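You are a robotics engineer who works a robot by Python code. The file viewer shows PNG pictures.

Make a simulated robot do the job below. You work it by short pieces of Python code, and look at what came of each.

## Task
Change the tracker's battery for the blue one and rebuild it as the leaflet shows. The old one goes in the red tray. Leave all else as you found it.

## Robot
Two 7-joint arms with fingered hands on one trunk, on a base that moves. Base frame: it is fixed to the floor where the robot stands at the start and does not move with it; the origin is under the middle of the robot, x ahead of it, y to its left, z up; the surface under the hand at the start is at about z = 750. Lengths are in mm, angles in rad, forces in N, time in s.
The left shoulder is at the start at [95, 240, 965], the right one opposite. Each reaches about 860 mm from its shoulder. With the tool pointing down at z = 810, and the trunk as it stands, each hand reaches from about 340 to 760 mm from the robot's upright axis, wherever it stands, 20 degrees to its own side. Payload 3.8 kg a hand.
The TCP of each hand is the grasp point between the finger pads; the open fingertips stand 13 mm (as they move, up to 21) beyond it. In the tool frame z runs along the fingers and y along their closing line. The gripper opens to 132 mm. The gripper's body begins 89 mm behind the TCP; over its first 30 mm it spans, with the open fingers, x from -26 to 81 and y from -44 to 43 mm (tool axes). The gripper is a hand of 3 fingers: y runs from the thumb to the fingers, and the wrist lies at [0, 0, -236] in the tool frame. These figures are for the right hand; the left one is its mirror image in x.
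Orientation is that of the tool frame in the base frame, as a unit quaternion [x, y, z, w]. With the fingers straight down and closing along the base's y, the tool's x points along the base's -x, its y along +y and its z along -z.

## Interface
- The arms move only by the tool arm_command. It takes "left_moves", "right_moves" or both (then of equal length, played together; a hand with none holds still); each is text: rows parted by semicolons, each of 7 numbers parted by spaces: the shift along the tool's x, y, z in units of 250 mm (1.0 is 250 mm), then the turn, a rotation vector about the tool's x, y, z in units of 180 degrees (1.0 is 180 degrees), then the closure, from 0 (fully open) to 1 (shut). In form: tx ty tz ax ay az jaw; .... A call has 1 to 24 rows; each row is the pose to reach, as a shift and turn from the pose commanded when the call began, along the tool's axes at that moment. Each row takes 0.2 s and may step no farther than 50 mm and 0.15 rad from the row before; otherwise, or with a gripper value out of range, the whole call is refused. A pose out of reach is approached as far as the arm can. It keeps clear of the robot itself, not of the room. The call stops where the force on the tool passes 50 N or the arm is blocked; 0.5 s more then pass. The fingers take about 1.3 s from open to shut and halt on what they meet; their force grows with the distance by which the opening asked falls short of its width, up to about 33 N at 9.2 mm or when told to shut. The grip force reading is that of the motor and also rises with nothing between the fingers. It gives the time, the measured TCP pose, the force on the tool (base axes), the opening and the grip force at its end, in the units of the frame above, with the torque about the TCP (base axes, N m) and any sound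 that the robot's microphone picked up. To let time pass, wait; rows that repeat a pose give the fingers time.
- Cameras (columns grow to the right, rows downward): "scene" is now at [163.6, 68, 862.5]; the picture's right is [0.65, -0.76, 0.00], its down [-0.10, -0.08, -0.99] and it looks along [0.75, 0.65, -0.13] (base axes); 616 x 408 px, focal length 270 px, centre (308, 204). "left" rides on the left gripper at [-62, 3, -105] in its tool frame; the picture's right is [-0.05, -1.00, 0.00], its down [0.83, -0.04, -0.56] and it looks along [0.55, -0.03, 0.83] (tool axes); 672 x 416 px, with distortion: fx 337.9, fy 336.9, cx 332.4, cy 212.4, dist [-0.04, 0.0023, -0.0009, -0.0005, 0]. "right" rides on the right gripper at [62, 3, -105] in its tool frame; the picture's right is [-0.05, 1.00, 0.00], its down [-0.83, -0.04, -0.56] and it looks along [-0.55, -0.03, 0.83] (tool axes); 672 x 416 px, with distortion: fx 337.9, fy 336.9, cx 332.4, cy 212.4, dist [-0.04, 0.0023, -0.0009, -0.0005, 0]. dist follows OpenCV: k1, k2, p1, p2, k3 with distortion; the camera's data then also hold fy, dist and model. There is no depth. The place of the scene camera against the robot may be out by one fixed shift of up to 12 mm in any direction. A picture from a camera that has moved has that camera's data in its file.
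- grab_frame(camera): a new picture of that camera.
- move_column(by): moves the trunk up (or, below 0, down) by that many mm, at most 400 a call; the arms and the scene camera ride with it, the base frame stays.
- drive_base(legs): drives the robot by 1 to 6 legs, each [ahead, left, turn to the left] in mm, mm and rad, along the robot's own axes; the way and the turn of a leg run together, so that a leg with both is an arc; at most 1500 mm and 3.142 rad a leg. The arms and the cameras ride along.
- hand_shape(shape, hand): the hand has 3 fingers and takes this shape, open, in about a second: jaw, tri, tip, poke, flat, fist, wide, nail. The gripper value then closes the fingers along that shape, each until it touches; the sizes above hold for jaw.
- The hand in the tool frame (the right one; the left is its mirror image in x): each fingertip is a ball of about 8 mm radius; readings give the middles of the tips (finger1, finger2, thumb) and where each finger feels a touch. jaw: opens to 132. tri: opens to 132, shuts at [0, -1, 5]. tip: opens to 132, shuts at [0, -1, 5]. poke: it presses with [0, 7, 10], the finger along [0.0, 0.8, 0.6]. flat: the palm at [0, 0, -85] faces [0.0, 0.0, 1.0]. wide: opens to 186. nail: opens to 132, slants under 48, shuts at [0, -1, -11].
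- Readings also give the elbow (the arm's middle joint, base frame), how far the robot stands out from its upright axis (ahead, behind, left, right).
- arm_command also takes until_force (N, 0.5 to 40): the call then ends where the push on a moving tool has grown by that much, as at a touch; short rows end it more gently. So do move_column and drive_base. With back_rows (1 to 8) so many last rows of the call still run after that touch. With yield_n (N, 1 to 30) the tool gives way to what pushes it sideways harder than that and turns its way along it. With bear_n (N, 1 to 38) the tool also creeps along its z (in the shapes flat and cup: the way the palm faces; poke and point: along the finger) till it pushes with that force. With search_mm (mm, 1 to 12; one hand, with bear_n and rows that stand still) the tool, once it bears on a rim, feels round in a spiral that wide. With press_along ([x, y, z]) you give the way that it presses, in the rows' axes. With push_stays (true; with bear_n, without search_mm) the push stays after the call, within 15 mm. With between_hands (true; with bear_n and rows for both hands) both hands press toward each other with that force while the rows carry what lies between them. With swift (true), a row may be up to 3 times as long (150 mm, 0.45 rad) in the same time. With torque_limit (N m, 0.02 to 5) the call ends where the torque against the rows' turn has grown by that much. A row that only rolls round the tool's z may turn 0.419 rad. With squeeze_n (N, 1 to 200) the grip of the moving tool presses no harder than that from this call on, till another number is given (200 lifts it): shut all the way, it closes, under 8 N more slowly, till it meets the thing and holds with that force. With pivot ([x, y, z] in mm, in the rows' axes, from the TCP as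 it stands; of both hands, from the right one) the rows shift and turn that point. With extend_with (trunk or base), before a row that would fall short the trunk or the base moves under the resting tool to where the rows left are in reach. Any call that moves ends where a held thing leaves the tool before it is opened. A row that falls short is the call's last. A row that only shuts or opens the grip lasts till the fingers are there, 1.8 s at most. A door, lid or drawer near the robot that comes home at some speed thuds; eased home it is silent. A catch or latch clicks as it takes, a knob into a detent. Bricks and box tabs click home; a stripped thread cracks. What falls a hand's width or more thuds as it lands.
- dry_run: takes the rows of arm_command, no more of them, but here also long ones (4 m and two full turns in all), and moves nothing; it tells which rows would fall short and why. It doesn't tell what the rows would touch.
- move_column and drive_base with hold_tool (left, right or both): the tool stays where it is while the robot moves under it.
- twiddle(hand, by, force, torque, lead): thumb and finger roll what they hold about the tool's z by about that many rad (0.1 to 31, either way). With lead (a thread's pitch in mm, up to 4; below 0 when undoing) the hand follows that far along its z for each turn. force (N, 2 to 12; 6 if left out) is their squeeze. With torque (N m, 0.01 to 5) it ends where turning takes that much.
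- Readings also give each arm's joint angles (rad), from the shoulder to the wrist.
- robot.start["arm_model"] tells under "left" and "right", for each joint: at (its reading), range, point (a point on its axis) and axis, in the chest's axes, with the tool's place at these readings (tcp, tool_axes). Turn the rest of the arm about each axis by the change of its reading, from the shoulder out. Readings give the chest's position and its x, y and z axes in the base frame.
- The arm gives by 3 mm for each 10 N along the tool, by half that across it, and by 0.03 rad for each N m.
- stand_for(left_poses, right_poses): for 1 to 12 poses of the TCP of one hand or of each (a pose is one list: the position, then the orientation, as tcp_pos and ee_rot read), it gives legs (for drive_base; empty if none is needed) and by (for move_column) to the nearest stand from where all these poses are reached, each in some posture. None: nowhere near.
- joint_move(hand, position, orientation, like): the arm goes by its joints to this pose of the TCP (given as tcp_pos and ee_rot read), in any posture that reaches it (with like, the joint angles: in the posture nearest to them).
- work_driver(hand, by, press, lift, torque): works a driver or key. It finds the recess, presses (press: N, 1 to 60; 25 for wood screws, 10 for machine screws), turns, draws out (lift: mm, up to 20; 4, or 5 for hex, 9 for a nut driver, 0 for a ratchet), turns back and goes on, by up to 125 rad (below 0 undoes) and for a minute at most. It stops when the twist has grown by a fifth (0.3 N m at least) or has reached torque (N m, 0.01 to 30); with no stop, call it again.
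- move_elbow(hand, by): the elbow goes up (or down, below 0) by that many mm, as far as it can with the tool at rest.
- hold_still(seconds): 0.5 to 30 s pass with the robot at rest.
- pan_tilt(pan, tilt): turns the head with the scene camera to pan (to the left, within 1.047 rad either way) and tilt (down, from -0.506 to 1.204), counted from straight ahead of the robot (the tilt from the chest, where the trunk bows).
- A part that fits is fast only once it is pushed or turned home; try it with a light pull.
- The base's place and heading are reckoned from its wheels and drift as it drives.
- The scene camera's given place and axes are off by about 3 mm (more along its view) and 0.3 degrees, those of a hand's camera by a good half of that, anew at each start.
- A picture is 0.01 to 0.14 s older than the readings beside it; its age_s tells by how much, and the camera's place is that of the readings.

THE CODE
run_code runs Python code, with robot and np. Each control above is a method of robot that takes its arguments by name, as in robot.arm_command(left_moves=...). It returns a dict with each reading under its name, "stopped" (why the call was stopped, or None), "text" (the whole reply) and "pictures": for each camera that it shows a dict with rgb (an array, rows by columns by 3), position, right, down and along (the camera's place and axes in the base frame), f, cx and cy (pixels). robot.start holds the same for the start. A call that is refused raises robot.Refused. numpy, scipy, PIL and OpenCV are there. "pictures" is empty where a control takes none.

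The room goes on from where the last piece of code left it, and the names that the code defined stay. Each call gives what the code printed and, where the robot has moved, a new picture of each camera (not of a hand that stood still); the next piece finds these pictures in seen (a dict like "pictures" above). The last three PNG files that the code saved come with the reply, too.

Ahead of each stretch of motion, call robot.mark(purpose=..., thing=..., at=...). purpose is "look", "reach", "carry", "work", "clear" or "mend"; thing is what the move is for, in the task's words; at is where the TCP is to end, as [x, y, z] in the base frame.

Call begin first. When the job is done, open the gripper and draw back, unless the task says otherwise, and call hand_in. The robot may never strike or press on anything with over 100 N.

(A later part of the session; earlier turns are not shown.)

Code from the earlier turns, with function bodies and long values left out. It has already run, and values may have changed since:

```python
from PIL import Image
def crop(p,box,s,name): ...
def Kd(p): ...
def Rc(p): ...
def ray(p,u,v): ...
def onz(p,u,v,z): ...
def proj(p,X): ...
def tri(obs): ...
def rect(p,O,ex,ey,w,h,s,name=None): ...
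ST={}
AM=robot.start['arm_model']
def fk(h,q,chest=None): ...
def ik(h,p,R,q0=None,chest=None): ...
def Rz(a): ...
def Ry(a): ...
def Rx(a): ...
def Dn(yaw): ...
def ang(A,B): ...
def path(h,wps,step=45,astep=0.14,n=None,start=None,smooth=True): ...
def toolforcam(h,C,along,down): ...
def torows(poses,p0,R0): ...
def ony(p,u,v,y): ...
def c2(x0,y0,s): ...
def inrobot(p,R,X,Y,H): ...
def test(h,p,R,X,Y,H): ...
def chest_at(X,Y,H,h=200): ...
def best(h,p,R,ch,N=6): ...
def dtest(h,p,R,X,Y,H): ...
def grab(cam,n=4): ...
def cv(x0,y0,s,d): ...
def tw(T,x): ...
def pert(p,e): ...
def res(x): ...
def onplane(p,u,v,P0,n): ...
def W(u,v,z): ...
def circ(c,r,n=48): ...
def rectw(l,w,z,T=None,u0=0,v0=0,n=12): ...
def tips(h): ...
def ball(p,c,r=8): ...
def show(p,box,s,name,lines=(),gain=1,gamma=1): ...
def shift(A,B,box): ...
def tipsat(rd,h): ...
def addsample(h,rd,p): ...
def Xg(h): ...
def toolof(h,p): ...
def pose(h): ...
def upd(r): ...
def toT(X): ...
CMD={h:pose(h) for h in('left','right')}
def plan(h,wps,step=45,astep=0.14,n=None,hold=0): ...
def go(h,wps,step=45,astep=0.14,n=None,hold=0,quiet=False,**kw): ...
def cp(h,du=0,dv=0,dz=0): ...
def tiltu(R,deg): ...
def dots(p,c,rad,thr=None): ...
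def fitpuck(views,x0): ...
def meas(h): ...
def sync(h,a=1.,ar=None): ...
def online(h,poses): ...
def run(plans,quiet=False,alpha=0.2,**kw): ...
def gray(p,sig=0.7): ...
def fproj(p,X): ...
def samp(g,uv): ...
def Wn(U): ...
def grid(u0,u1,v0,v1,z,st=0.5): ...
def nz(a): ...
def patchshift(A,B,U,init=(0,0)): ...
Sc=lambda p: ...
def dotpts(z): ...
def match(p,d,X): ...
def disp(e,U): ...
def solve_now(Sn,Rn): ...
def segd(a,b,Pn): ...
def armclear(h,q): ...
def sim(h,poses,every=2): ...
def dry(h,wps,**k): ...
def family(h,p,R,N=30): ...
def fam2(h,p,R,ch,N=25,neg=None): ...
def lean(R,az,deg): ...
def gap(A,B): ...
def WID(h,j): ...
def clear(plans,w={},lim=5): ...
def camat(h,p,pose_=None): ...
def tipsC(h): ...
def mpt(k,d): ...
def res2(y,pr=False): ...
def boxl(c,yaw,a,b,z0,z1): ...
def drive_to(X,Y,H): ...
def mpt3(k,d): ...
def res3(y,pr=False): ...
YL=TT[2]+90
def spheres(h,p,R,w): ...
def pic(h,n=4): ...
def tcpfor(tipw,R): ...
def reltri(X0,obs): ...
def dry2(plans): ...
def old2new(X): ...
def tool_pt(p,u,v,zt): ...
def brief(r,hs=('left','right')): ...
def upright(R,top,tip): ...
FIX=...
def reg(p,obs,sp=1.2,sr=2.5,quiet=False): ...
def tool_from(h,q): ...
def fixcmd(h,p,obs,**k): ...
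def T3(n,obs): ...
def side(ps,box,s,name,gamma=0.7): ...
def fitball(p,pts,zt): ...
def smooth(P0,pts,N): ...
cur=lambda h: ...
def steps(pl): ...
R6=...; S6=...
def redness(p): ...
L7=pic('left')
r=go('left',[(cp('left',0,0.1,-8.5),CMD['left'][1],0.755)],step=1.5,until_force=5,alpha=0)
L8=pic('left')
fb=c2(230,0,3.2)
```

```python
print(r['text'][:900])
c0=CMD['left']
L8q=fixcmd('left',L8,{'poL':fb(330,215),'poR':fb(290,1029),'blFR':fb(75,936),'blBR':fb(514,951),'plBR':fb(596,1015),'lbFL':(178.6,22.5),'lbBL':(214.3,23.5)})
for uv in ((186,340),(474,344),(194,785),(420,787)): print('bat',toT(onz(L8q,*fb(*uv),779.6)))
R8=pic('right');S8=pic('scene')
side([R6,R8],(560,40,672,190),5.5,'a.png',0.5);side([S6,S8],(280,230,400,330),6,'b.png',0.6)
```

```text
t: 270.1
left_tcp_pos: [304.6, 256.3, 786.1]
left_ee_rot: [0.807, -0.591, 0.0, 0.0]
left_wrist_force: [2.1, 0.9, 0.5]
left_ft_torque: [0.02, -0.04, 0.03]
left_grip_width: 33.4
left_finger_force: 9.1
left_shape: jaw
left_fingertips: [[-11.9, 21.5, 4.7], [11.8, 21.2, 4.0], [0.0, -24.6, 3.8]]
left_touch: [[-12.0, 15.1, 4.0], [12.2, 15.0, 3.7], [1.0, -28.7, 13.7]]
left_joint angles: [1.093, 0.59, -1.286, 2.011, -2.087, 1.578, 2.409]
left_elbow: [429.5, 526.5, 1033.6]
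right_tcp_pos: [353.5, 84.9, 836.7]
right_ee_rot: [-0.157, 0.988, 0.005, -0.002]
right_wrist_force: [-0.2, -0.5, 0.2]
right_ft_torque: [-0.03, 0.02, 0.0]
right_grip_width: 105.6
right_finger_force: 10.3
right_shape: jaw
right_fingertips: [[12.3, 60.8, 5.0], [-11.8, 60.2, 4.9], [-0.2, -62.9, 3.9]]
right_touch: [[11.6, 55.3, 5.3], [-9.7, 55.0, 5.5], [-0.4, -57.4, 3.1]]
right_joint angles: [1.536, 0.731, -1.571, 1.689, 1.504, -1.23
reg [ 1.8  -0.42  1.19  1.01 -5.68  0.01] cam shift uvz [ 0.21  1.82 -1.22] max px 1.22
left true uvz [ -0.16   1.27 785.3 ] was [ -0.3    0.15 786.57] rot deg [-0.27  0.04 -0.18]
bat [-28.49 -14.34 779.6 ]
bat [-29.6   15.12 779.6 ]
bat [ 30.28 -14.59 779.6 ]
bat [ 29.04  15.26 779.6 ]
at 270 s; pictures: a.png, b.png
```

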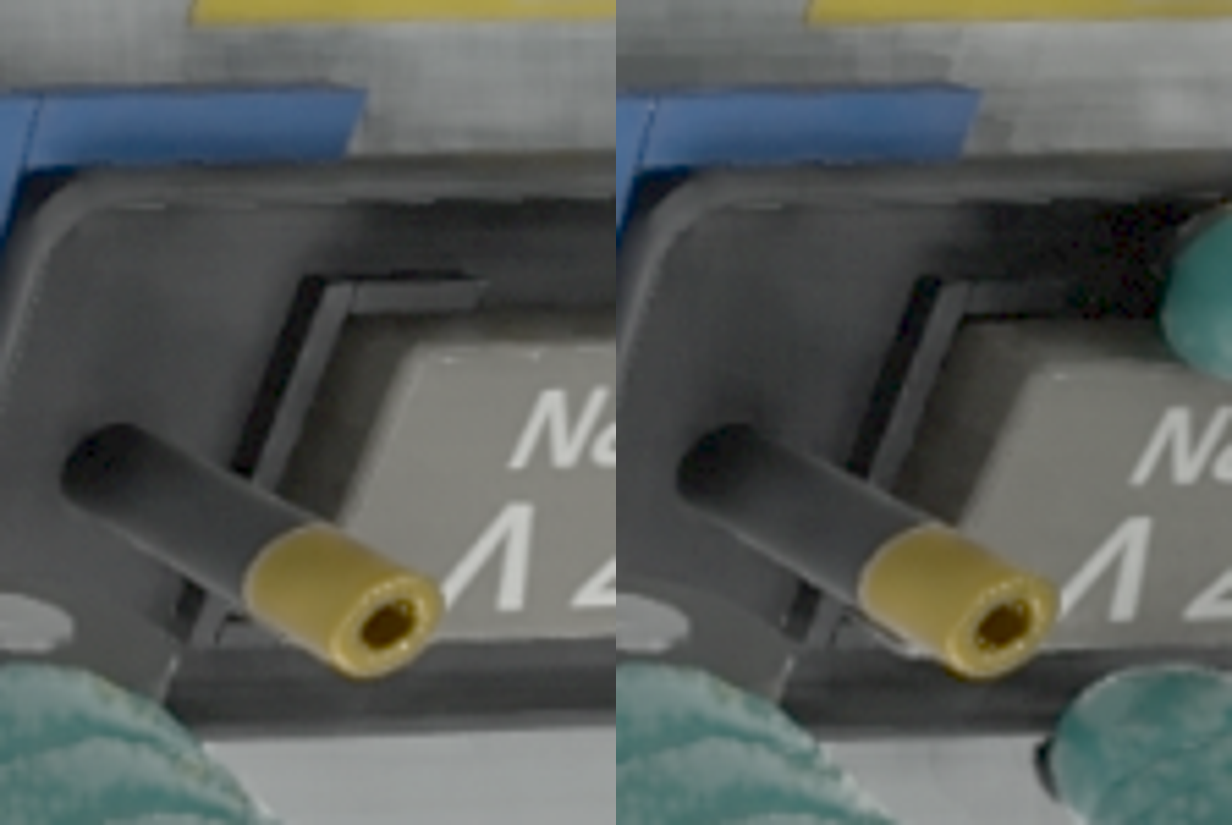

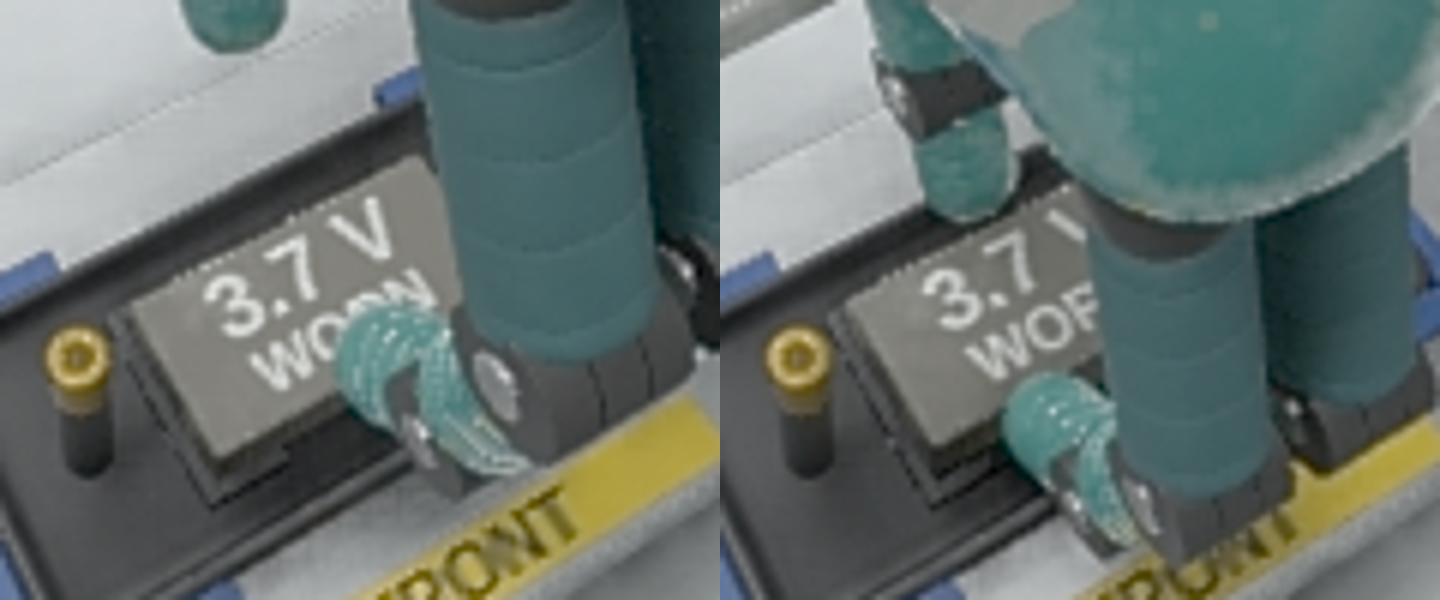

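```python
robot.mark(purpose='mend',thing='old battery',at=W(-0.2,-0.8,790).tolist())
Rr=CMD['left'][1]
rows=[(cp('left',0,0,0),Rr,0.71),(cp('left',0,-0.5,2.5),Rr,0.71),(W(-0.2,-0.8,790),Dn(YL),0.71),(W(-0.2,-0.8,790),Dn(YL),0.79),(W(-0.2,-0.8,790),Dn(YL),0.79)]
r=run({'left':rows},alpha=0)
L9=pic('left');show(L9,(230,0,450,340),3.2,'a.png',[[W(*FIX[k])] for k in FIX],gamma=0.7)
```

```text
left cmd [ -0.2  -0.8 790. ] meas-cmd [-0.8  -1.17  0.98] deg 0.51
t=272.6
 left p=[301.7 257.6 791. ] uvz=[ -1.    -1.97 790.98] z=[0.003, 0.005, -1.0] yaw=108.18 Fuvz=[ 0.07  0.07 -0.02] Tuvz=[-0.01 -0.03 -0.03] w=27.9 ff=0.1 q=[ 1.09  0.59 -1.28  2.03 -2.09  1.59  2.43] tips=[[-11.8, 22.1, 5.4], [12.2, 21.2, 6.6], [-0.3, -23.3, 4.2]]
  | right_touch: [[11.9, 54.7, 5.1], [-10.9, 54.9, 4.4], [-0.1, -57.1, 2.4]]
at 273 s; pictures: scene, left, a.png
```

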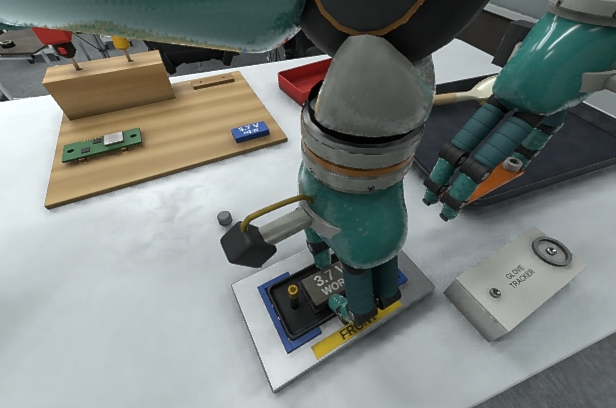

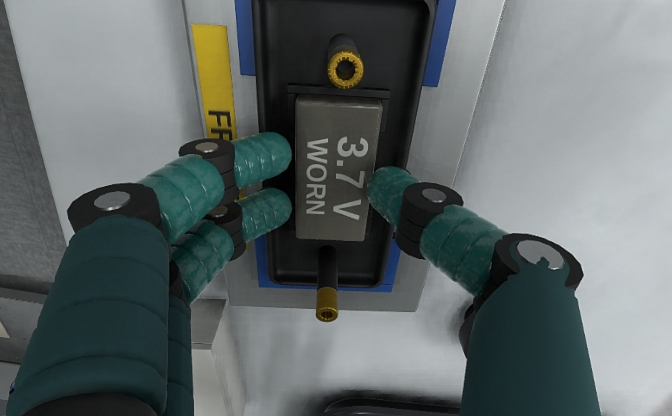

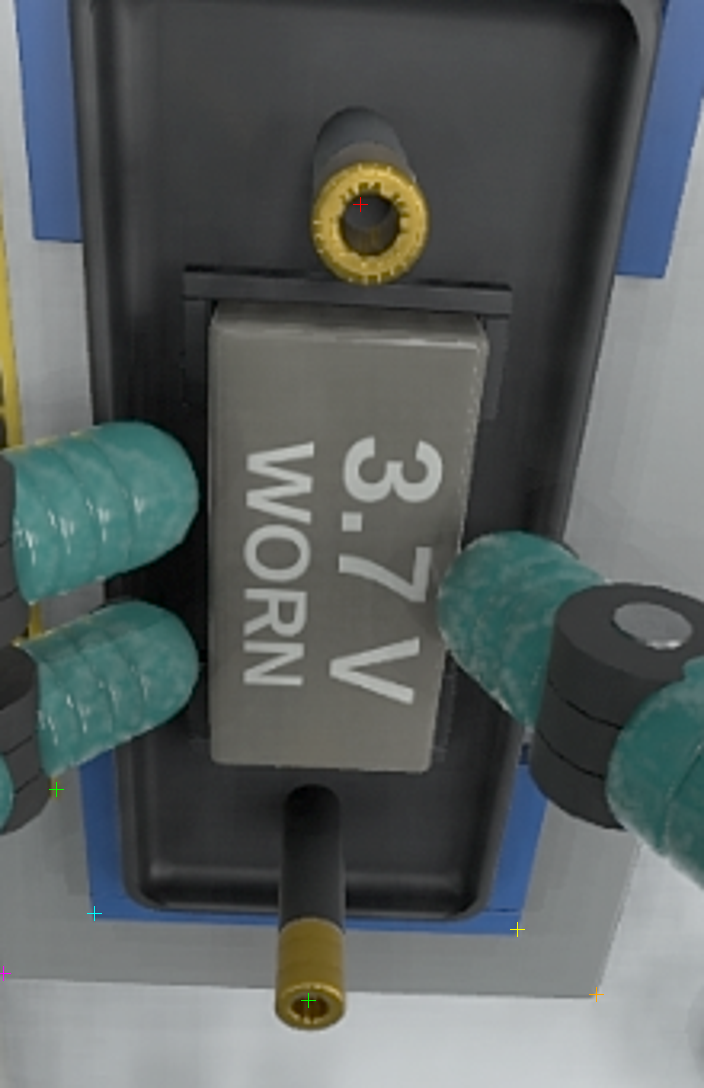

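```python
robot.mark(purpose='reach',thing='old battery',at=W(-0.2,-0.6,785).tolist())
r=go('left',[(cp('left',0.5,0.3,-7.5),CMD['left'][1],0.79)],step=1.5,until_force=6,alpha=0)
print(r['stopped'],ST.get('left_touch'))
L8=pic('left');show(L8,(230,0,450,340),3.2,'a.png',[[W(*FIX[k])] for k in FIX],gamma=0.7)
R8=pic('right');side([R6,R8],(560,40,672,190),5.5,'b.png',0.5)
```

```text
left cmd [  0.07  -0.64 785.94] meas-cmd [ 1.21 -0.13  0.08] deg 0.47
t=274.7
 left p=[303.5 255.8 786. ] uvz=[  1.28  -0.77 786.01] z=[0.003, 0.006, -1.0] yaw=108.08 Fuvz=[-0.73  0.02  1.1 ] Tuvz=[-0.03  0.03 -0.02] w=30.5 ff=0.1 q=[ 1.09  0.58 -1.29  2.01 -2.1   1.58  2.42] tips=[[-11.8, 22.1, 5.4], [12.0, 22.4, 5.1], [-0.1, -22.6, 2.7]]
  | left_touch: [[-12.2, 22.8, 11.0], -, [3.0, -21.8, 10.3]]
  | right_touch: [[12.0, 54.6, 4.7], [-10.5, 55.3, 5.1], [0.9, -57.0, 3.4]]
  STOPPED: stopped in row 6 (left hand): the force on the tool changed by as much as was asked; the commanded pose now li
stopped in row 6 (left hand): the force on the tool changed by as much as was asked; the commanded pose now lies on the row's line, as far along as the tool got [[-12.2, 22.8, 11.0], None, [3.0, -21.8, 10.3]]
at 275 s; pictures: scene, left, a.png, b.png
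```

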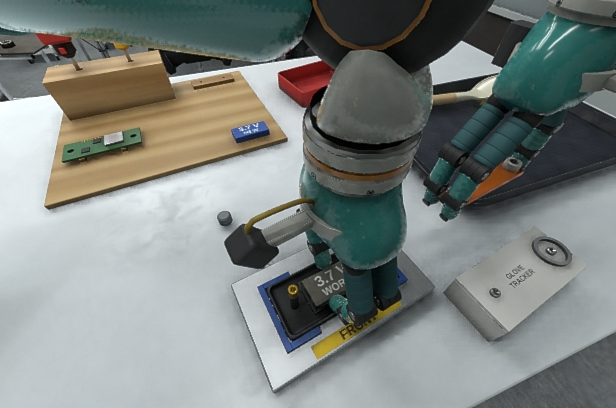

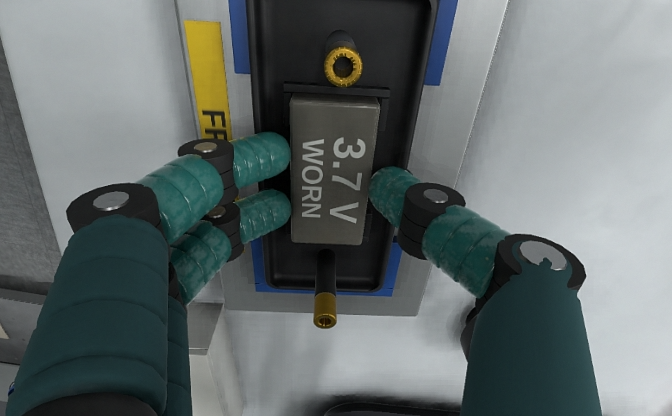

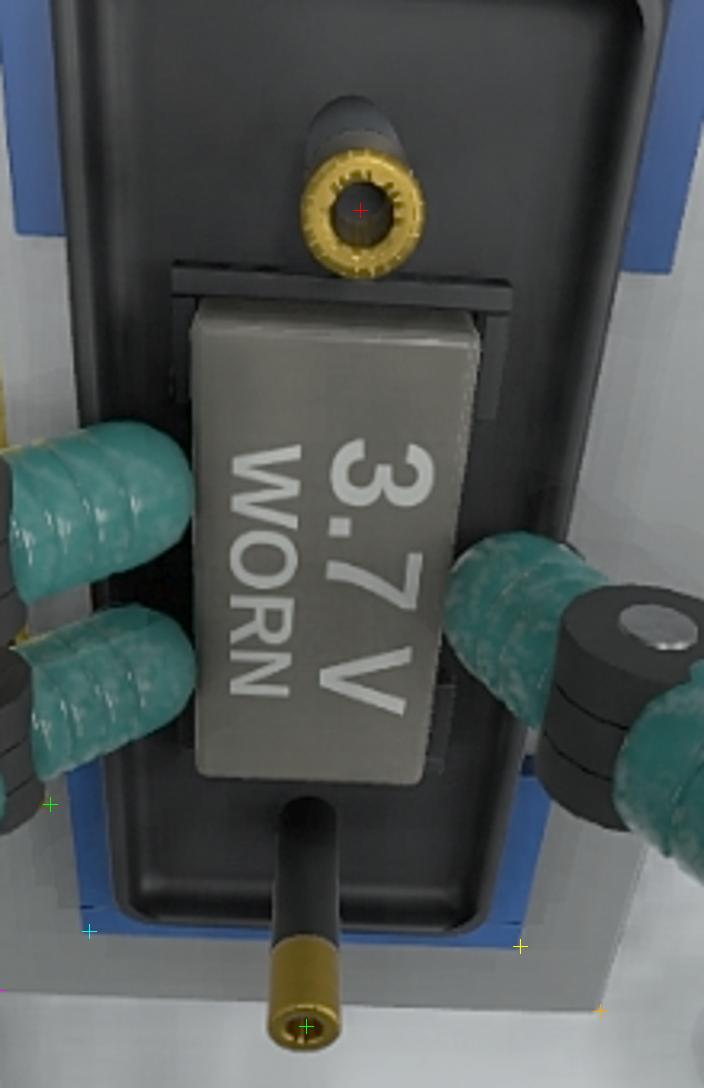

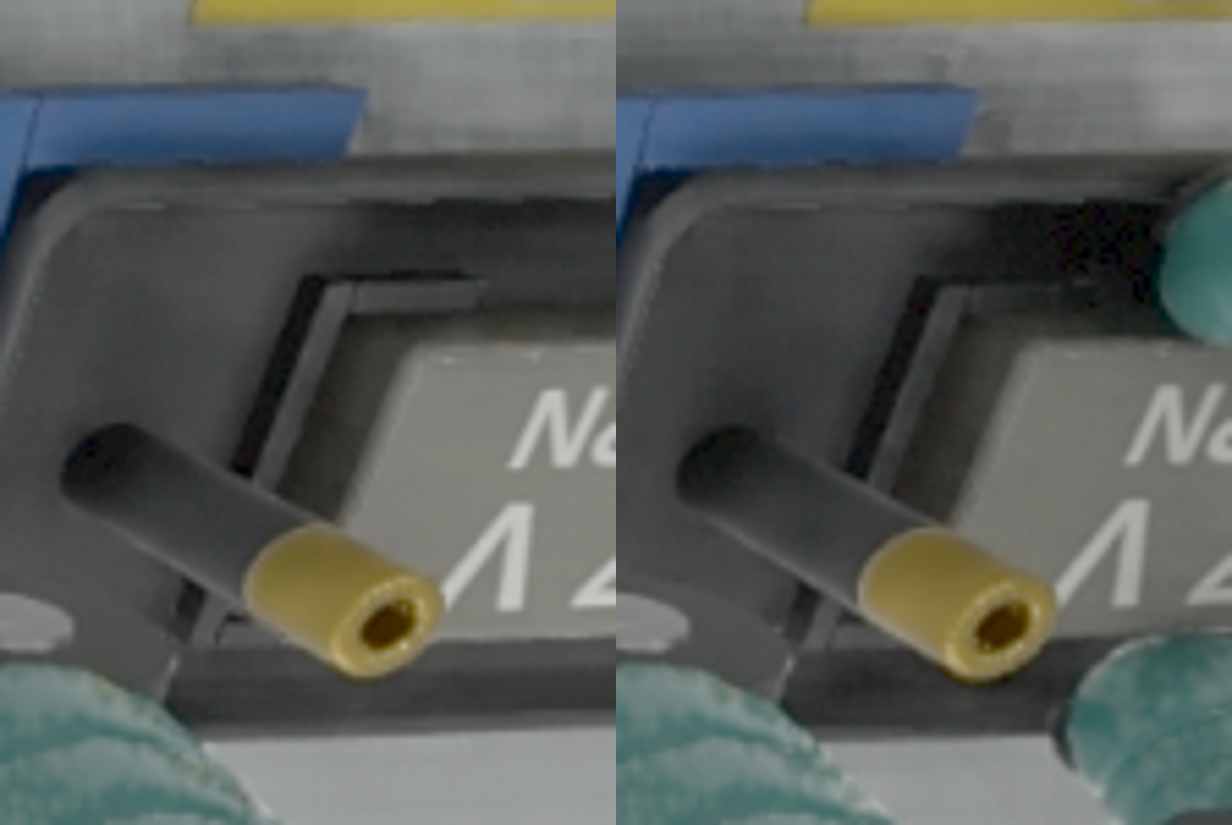

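```python
r=run({'left':[(CMD['left'][0],CMD['left'][1],1.0)]*4},squeeze_n=9,bear_n=4,alpha=0)
print(r['text'].split('\n')[0])
L10=pic('left');R10=pic('right');side([L8,L10],(230,0,450,340),2.7,'a.png')
side([R8,R10],(560,40,672,190),5.5,'b.png',0.5)
```

```text
left cmd [  0.07  -0.64 785.94] meas-cmd [ 1.51 -1.53 -0.29] deg 0.54
t=276.1
 left p=[302.3 255.1 785.6] uvz=[  1.58  -2.17 785.65] z=[0.004, 0.005, -1.0] yaw=108.15 Fuvz=[-0.05 -0.2   3.57] Tuvz=[ 0.05  0.04 -0.03] w=27.7 ff=9.5 q=[ 1.09  0.58 -1.29  2.01 -2.1   1.58  2.42] tips=[[-11.3, 21.1, 5.3], [11.4, 20.1, 5.3], [0.0, -21.4, 3.1]]
  | left_touch: [[-10.5, 14.3, 5.6], [12.2, 13.7, 6.0], [0.2, -16.3, 5.8]]
  | right_touch: [[12.4, 55.0, 5.1], [-10.3, 55.3, 4.5], [0.3, -56.9, 3.0]]
t: 276.1
at 276 s; pictures: scene, a.png, b.png
```

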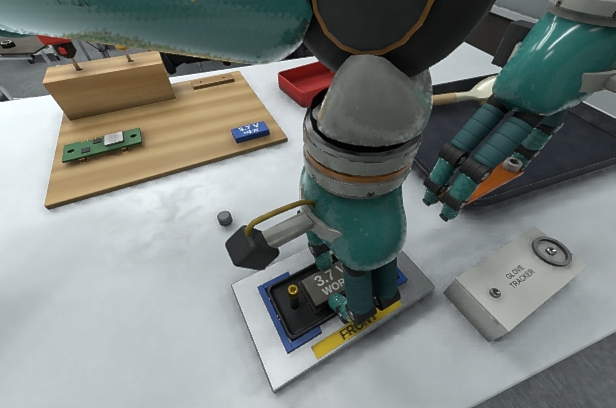

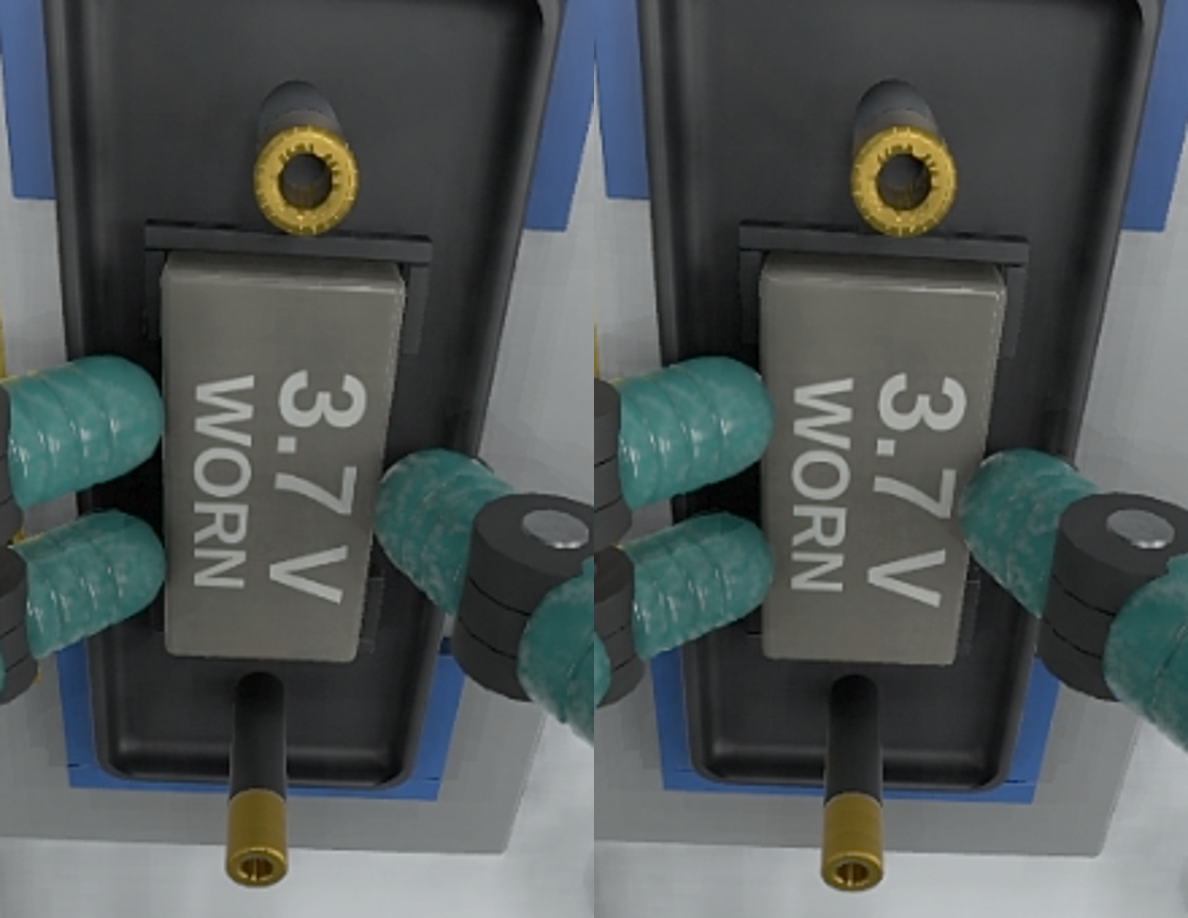

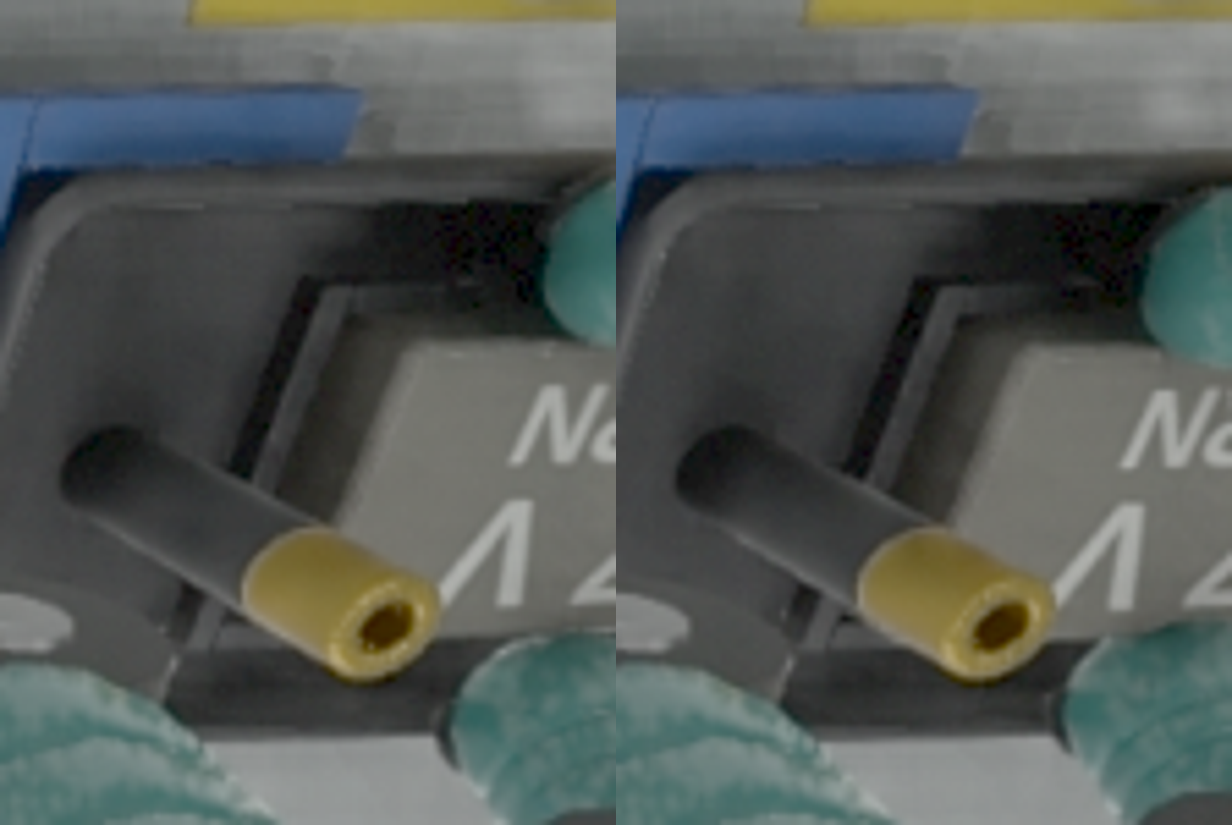

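```python
robot.mark(purpose='carry',thing='old battery',at=cp('left',0,0,9).tolist())
r=go('left',[(cp('left',-0.5,0,9),CMD['left'][1],1.0)],step=3,alpha=0)
L11=pic('left');R11=pic('right');side([L10,L11],(230,0,450,340),2.7,'a.png')
side([R10,R11],(560,40,672,190),5.5,'b.png',0.5)
```

```text
left cmd [ -0.43  -0.64 794.65] meas-cmd [ 0.74 -1.73 -1.07] deg 0.49
t=277.3
 left p=[301.7 256.2 793.6] uvz=[  0.32  -2.37 793.58] z=[0.006, 0.003, -1.0] yaw=108.11 Fuvz=[ 1.53 -1.12 -1.4 ] Tuvz=[-0.03 -0.02  0.01] w=21.6 ff=8.6 q=[ 1.1   0.59 -1.28  2.03 -2.09  1.59  2.43] tips=[[-11.3, 15.6, 4.8], [12.0, 15.7, 4.5], [0.9, -17.8, 3.3]]
  | left_touch: [[-11.7, 9.7, 6.3], [11.6, 10.2, 5.3], [-3.7, -19.3, 12.8]]
  | right_touch: [[11.6, 54.8, 4.7], [-10.2, 54.9, 4.4], [0.0, -56.0, 2.9]]
at 277 s; pictures: scene, left, a.png, b.png
```

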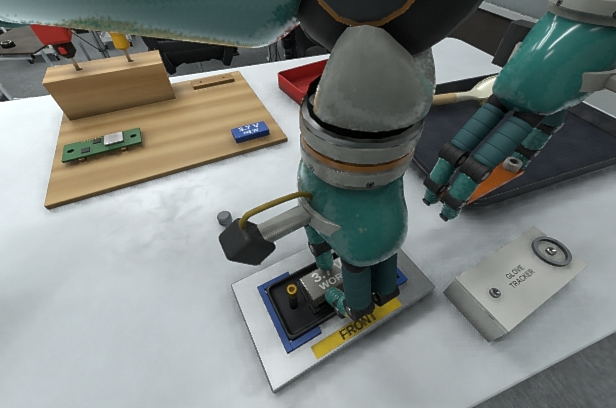

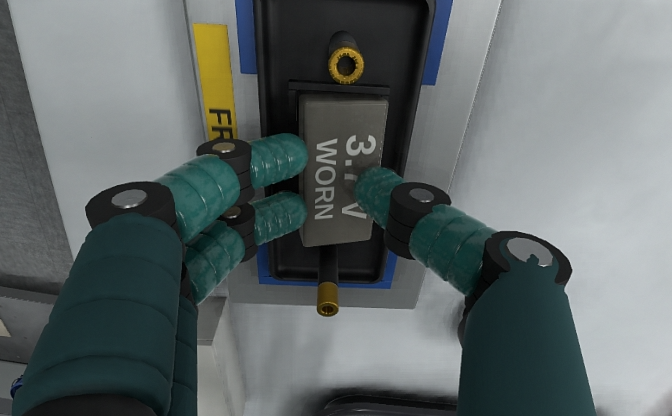

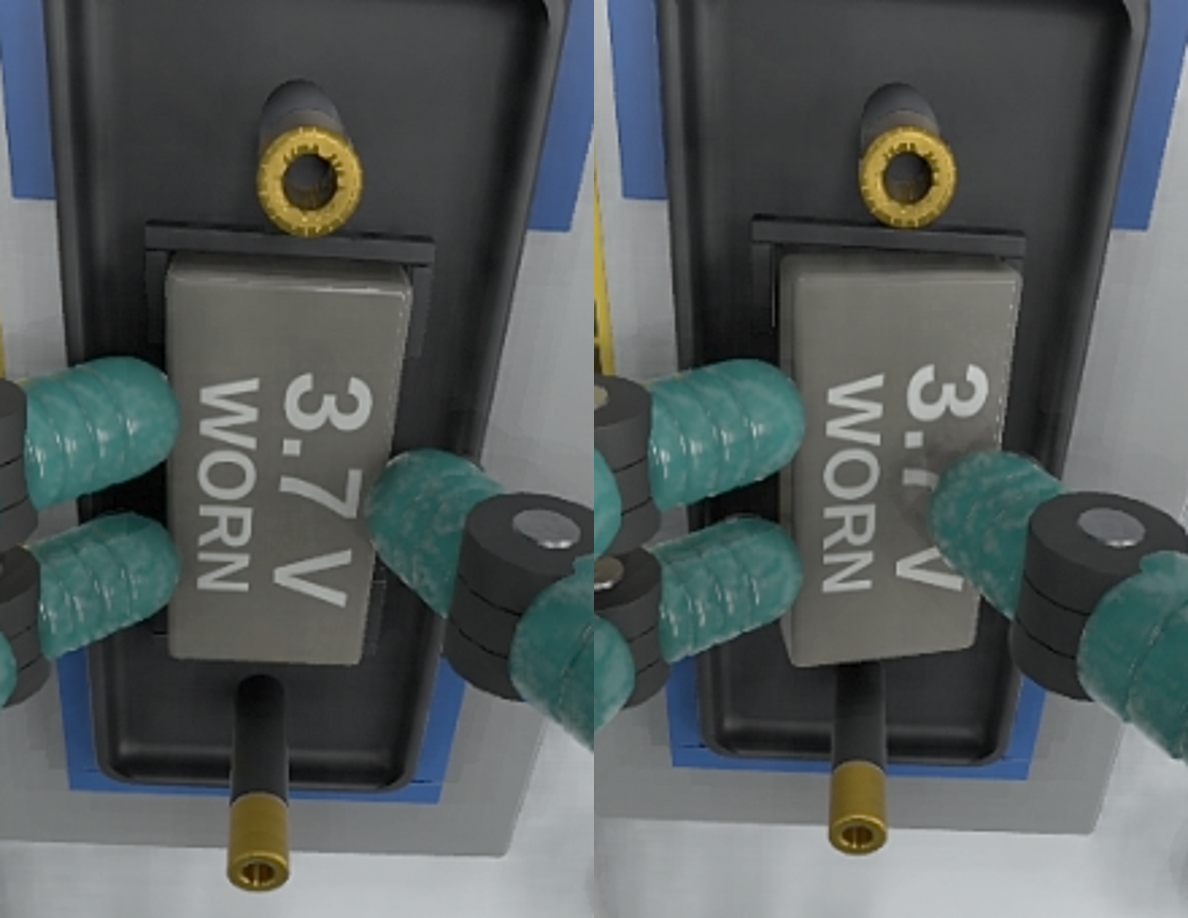

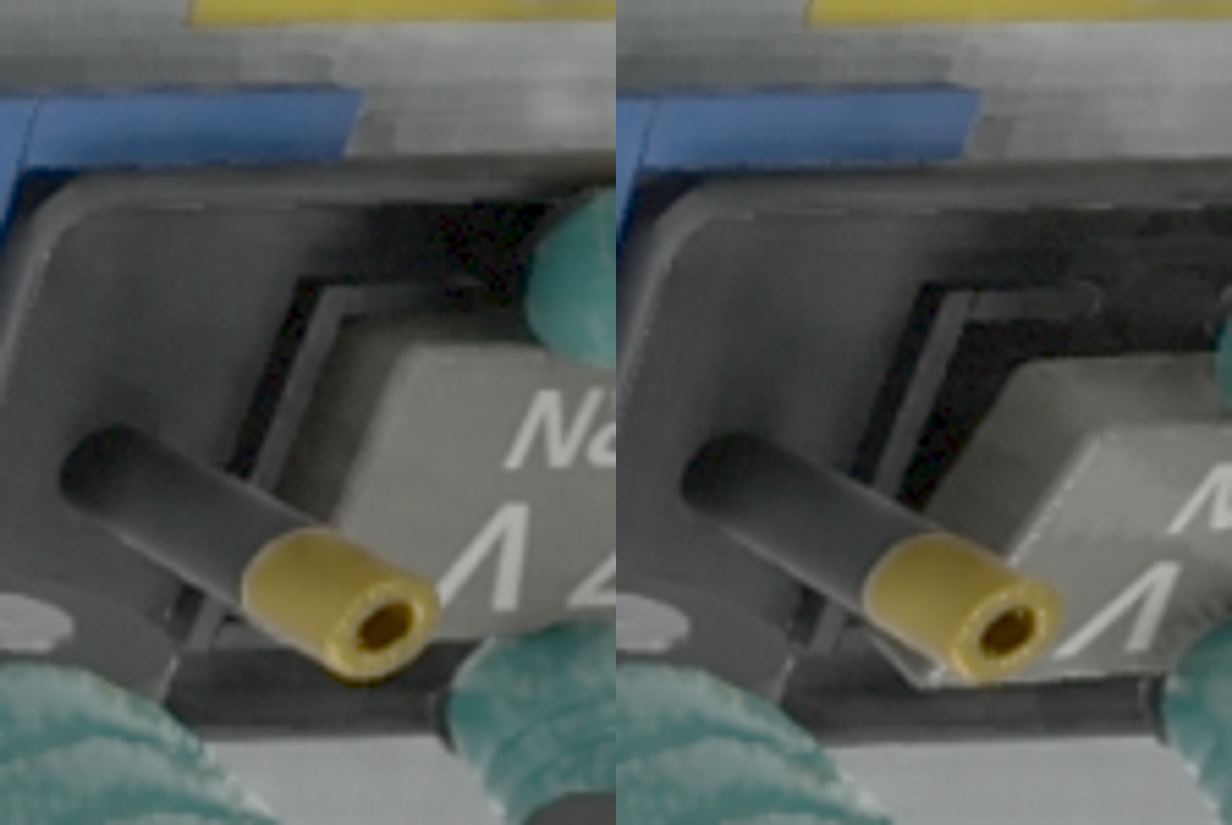

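```python
r=go('left',[(cp('left',-0.3,-0.8,2),CMD['left'][1],1.0),(cp('left',-0.3,-1.0,6.5),CMD['left'][1],1.0)],step=1.6,alpha=0,hold=2)
L12=pic('left');R12=pic('right');side([L11,L12],(230,0,450,340),2.7,'a.png')
side([R11,R12],(560,40,672,190),5.5,'b.png',0.5);print(ST.get('left_mean force'))
```

```text
left cmd [ -0.73  -1.64 801.15] meas-cmd [ 0.1  -0.52 -1.35] deg 0.50
t=278.9
 left p=[301.6 257.2 799.8] uvz=[ -0.63  -2.16 799.8 ] z=[0.003, 0.005, -1.0] yaw=108.15 Fuvz=[-0.02 -0.35 -0.52] Tuvz=[-0.02 -0.02  0.02] w=20.4 ff=8.8 q=[ 1.1   0.59 -1.27  2.04 -2.07  1.61  2.44] tips=[[-11.3, 15.6, 4.8], [12.0, 15.7, 4.5], [0.9, -17.8, 3.3]]
  | left_touch: [[-11.0, 10.0, 5.7], [11.3, 10.2, 5.6], [-3.1, -18.8, 13.4]]
  | right_touch: [[11.9, 54.9, 4.7], [-10.2, 55.7, 4.8], [-0.2, -57.9, 2.3]]
[-0.34, -0.09, -0.52]
at 279 s; pictures: scene, left, a.png, b.png
```

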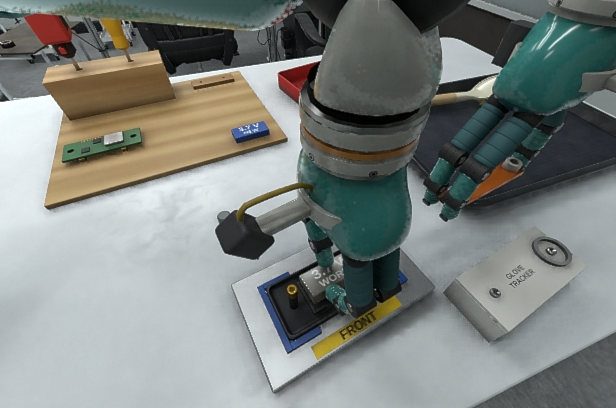

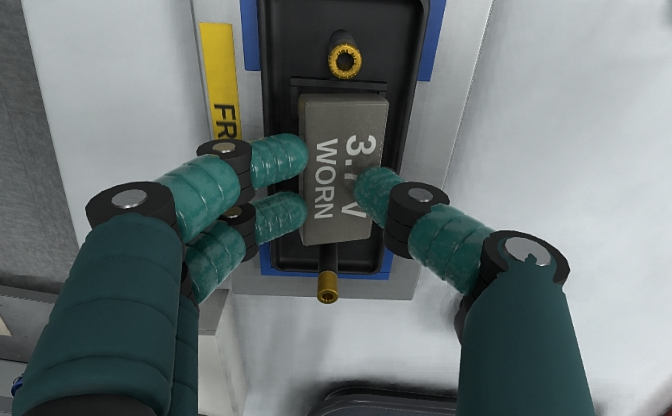

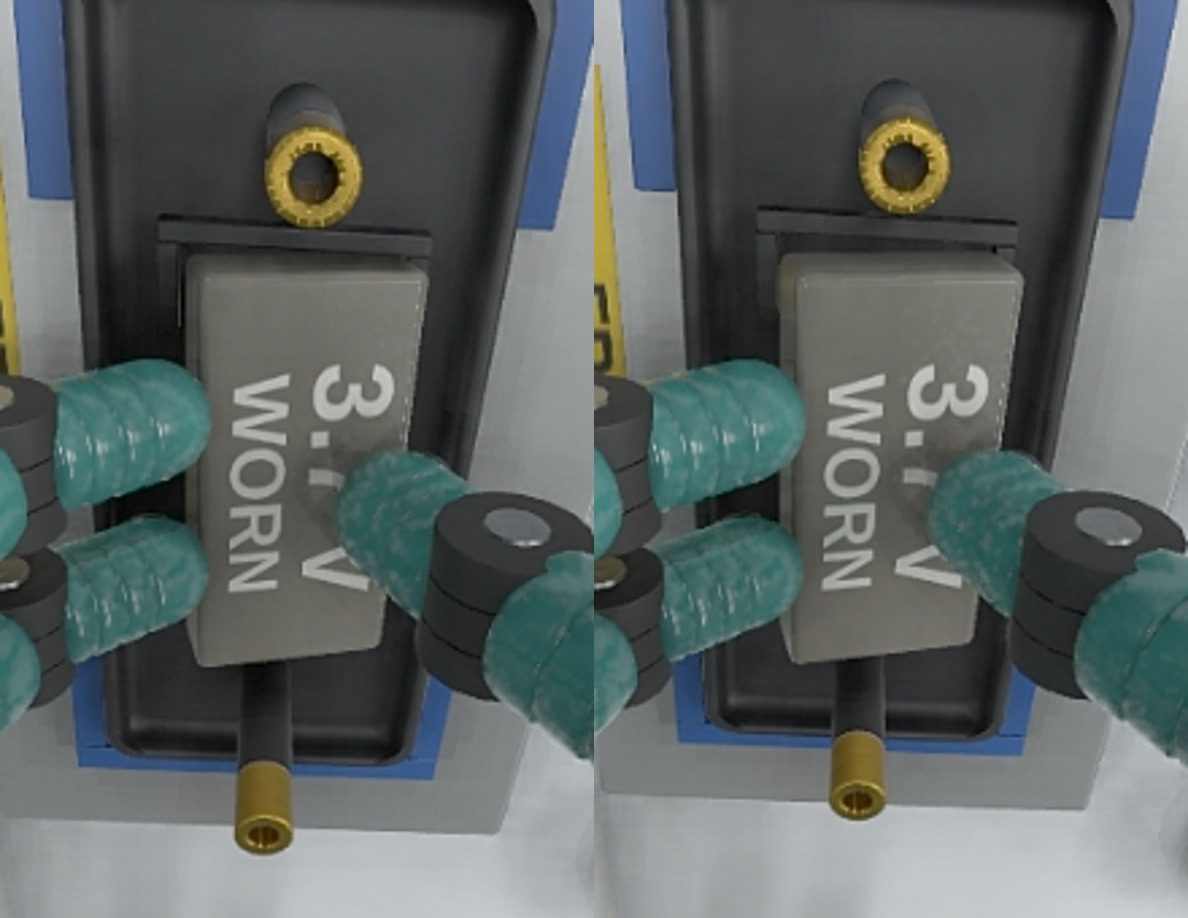

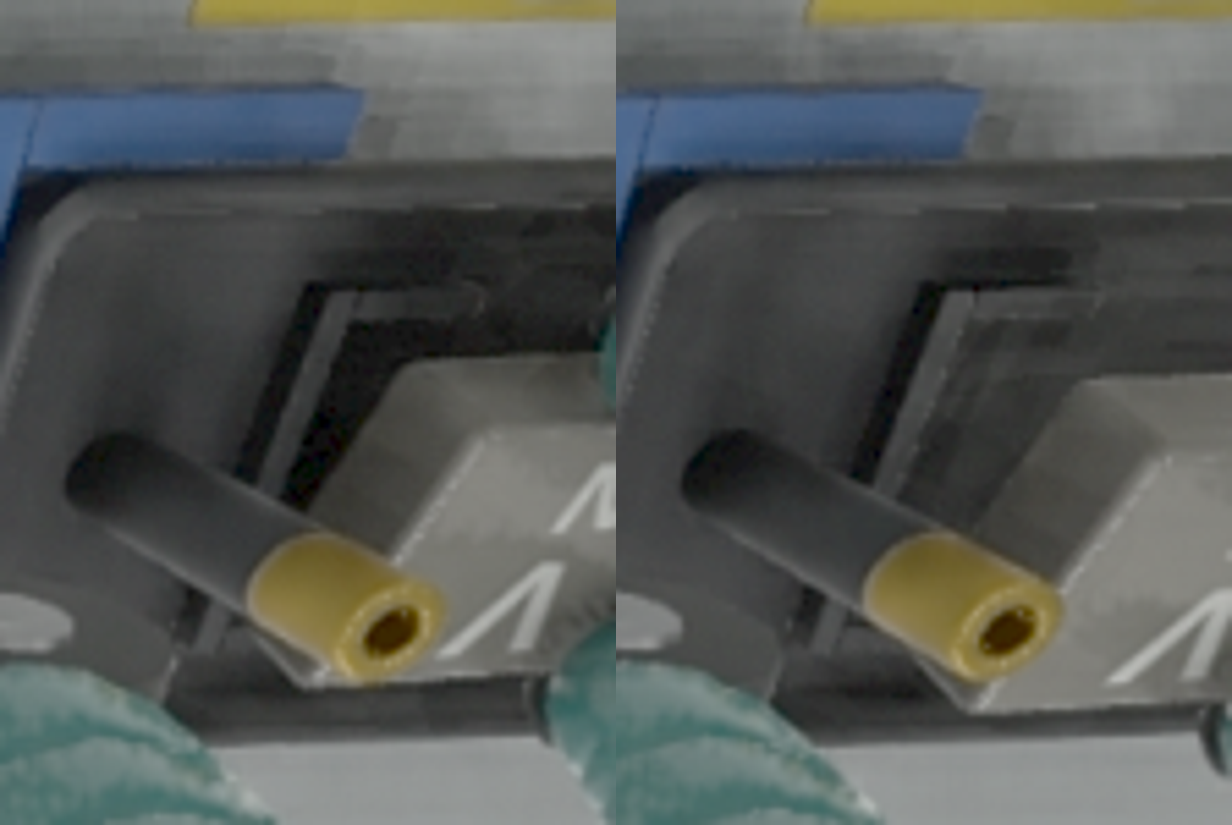

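```python
Rl=CMD['left'][1];Rt=lean(Dn(146),146,35)
plf=smooth(cur('left'),[(cp('left',0,2,18),Rl,1.),(W(5,45,835),lean(Dn(112),146,2),1.),(W(40,200,842),lean(Dn(128),146,16),1.),(np.array([715,192,838.]),Rt,1.)],22)
pl={'left':plf};steps(pl);ok,g=clear(pl,{'right':110});sim('left',plf,4)
if ok and dry2(pl):
    robot.mark(purpose='carry',thing='old battery',at=[732,184,790])
    r=run(pl)
    L13=pic('left');S13=pic('scene')
    Image.fromarray(np.clip(255*(L13['rgb']/255.)**0.8,0,255).astype(np.uint8)).resize((1344,832),Image.BICUBIC).save('a.png')
    show(S13,(210,20,410,160),6,'b.png',gamma=0.8)
```

```text
left 22 max step 27 mm 0.064 rad
gaps [55, 59, 65, 67, 64, 60, 64, 75, 92, 112, 134, 147, 162, 172, 181, 189, 197, 205, 211, 216, 219, 220]
0 [ -1.  -1. 804.] e0.0 [ 1.11  0.6  -1.26  2.04 -2.06  1.61  2.43] elbow [ 435.  526. 1042.] leaflet 140
4 [  5.  42. 834.] e0.0 [ 1.14  0.7  -1.18  2.06 -2.    1.62  2.41] elbow [ 448.  548. 1065.] leaflet 136
8 [ 28. 147. 840.] e0.0 [ 1.1   0.86 -1.11  1.97 -2.09  1.49  2.37] elbow [ 453.  599. 1083.] leaflet 120
12 [ 76. 242. 841.] e0.0 [ 1.1   0.87 -1.07  1.73 -2.19  1.31  2.33] elbow [ 453.  603. 1085.] leaflet 120
16 [147. 324. 839.] e0.0 [ 1.14  0.74 -1.03  1.35 -2.27  1.1   2.28] elbow [ 453.  561. 1077.] leaflet 136
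20 [186. 370. 838.] e0.0 [ 1.19  0.63 -1.02  1.07 -2.29  0.95  2.23] elbow [ 449.  523. 1075.] leaflet 157
21 [188. 372. 838.] e0.0 [ 1.19  0.63 -1.02  1.06 -2.29  0.95  2.23] elbow [ 449.  521. 1075.] leaflet 158
['every row is in reach']
left cmd [187.71 371.57 838.  ] meas-cmd [ 0.3  -1.56 -0.37] deg 0.44
t=283.6
 left p=[713.6 191.2 837.6] uvz=[188.01 370.01 837.63] z=[0.455, 0.359, -0.815] yaw=146.03 Fuvz=[-0.2   0.69 -0.5 ] Tuvz=[ 0.02 -0.04  0.  ] w=18.6 ff=8.7 q=[ 1.18  0.63 -1.    1.08 -2.32  0.95  2.24] tips=[[-11.3, 15.6, 4.8], [12.1, 15.6, 4.9], [0.1, -16.4, 3.1]]
  | left_touch: [[-11.4, 10.1, 5.8], [12.0, 10.1, 5.9], [-1.8, -19.1, 13.3]]
  | right_touch: [[12.6, 54.9, 5.4], [-10.3, 55.1, 5.6], [-0.1, -57.4, 3.3]]
at 284 s; pictures: scene, left, a.png, b.png
```

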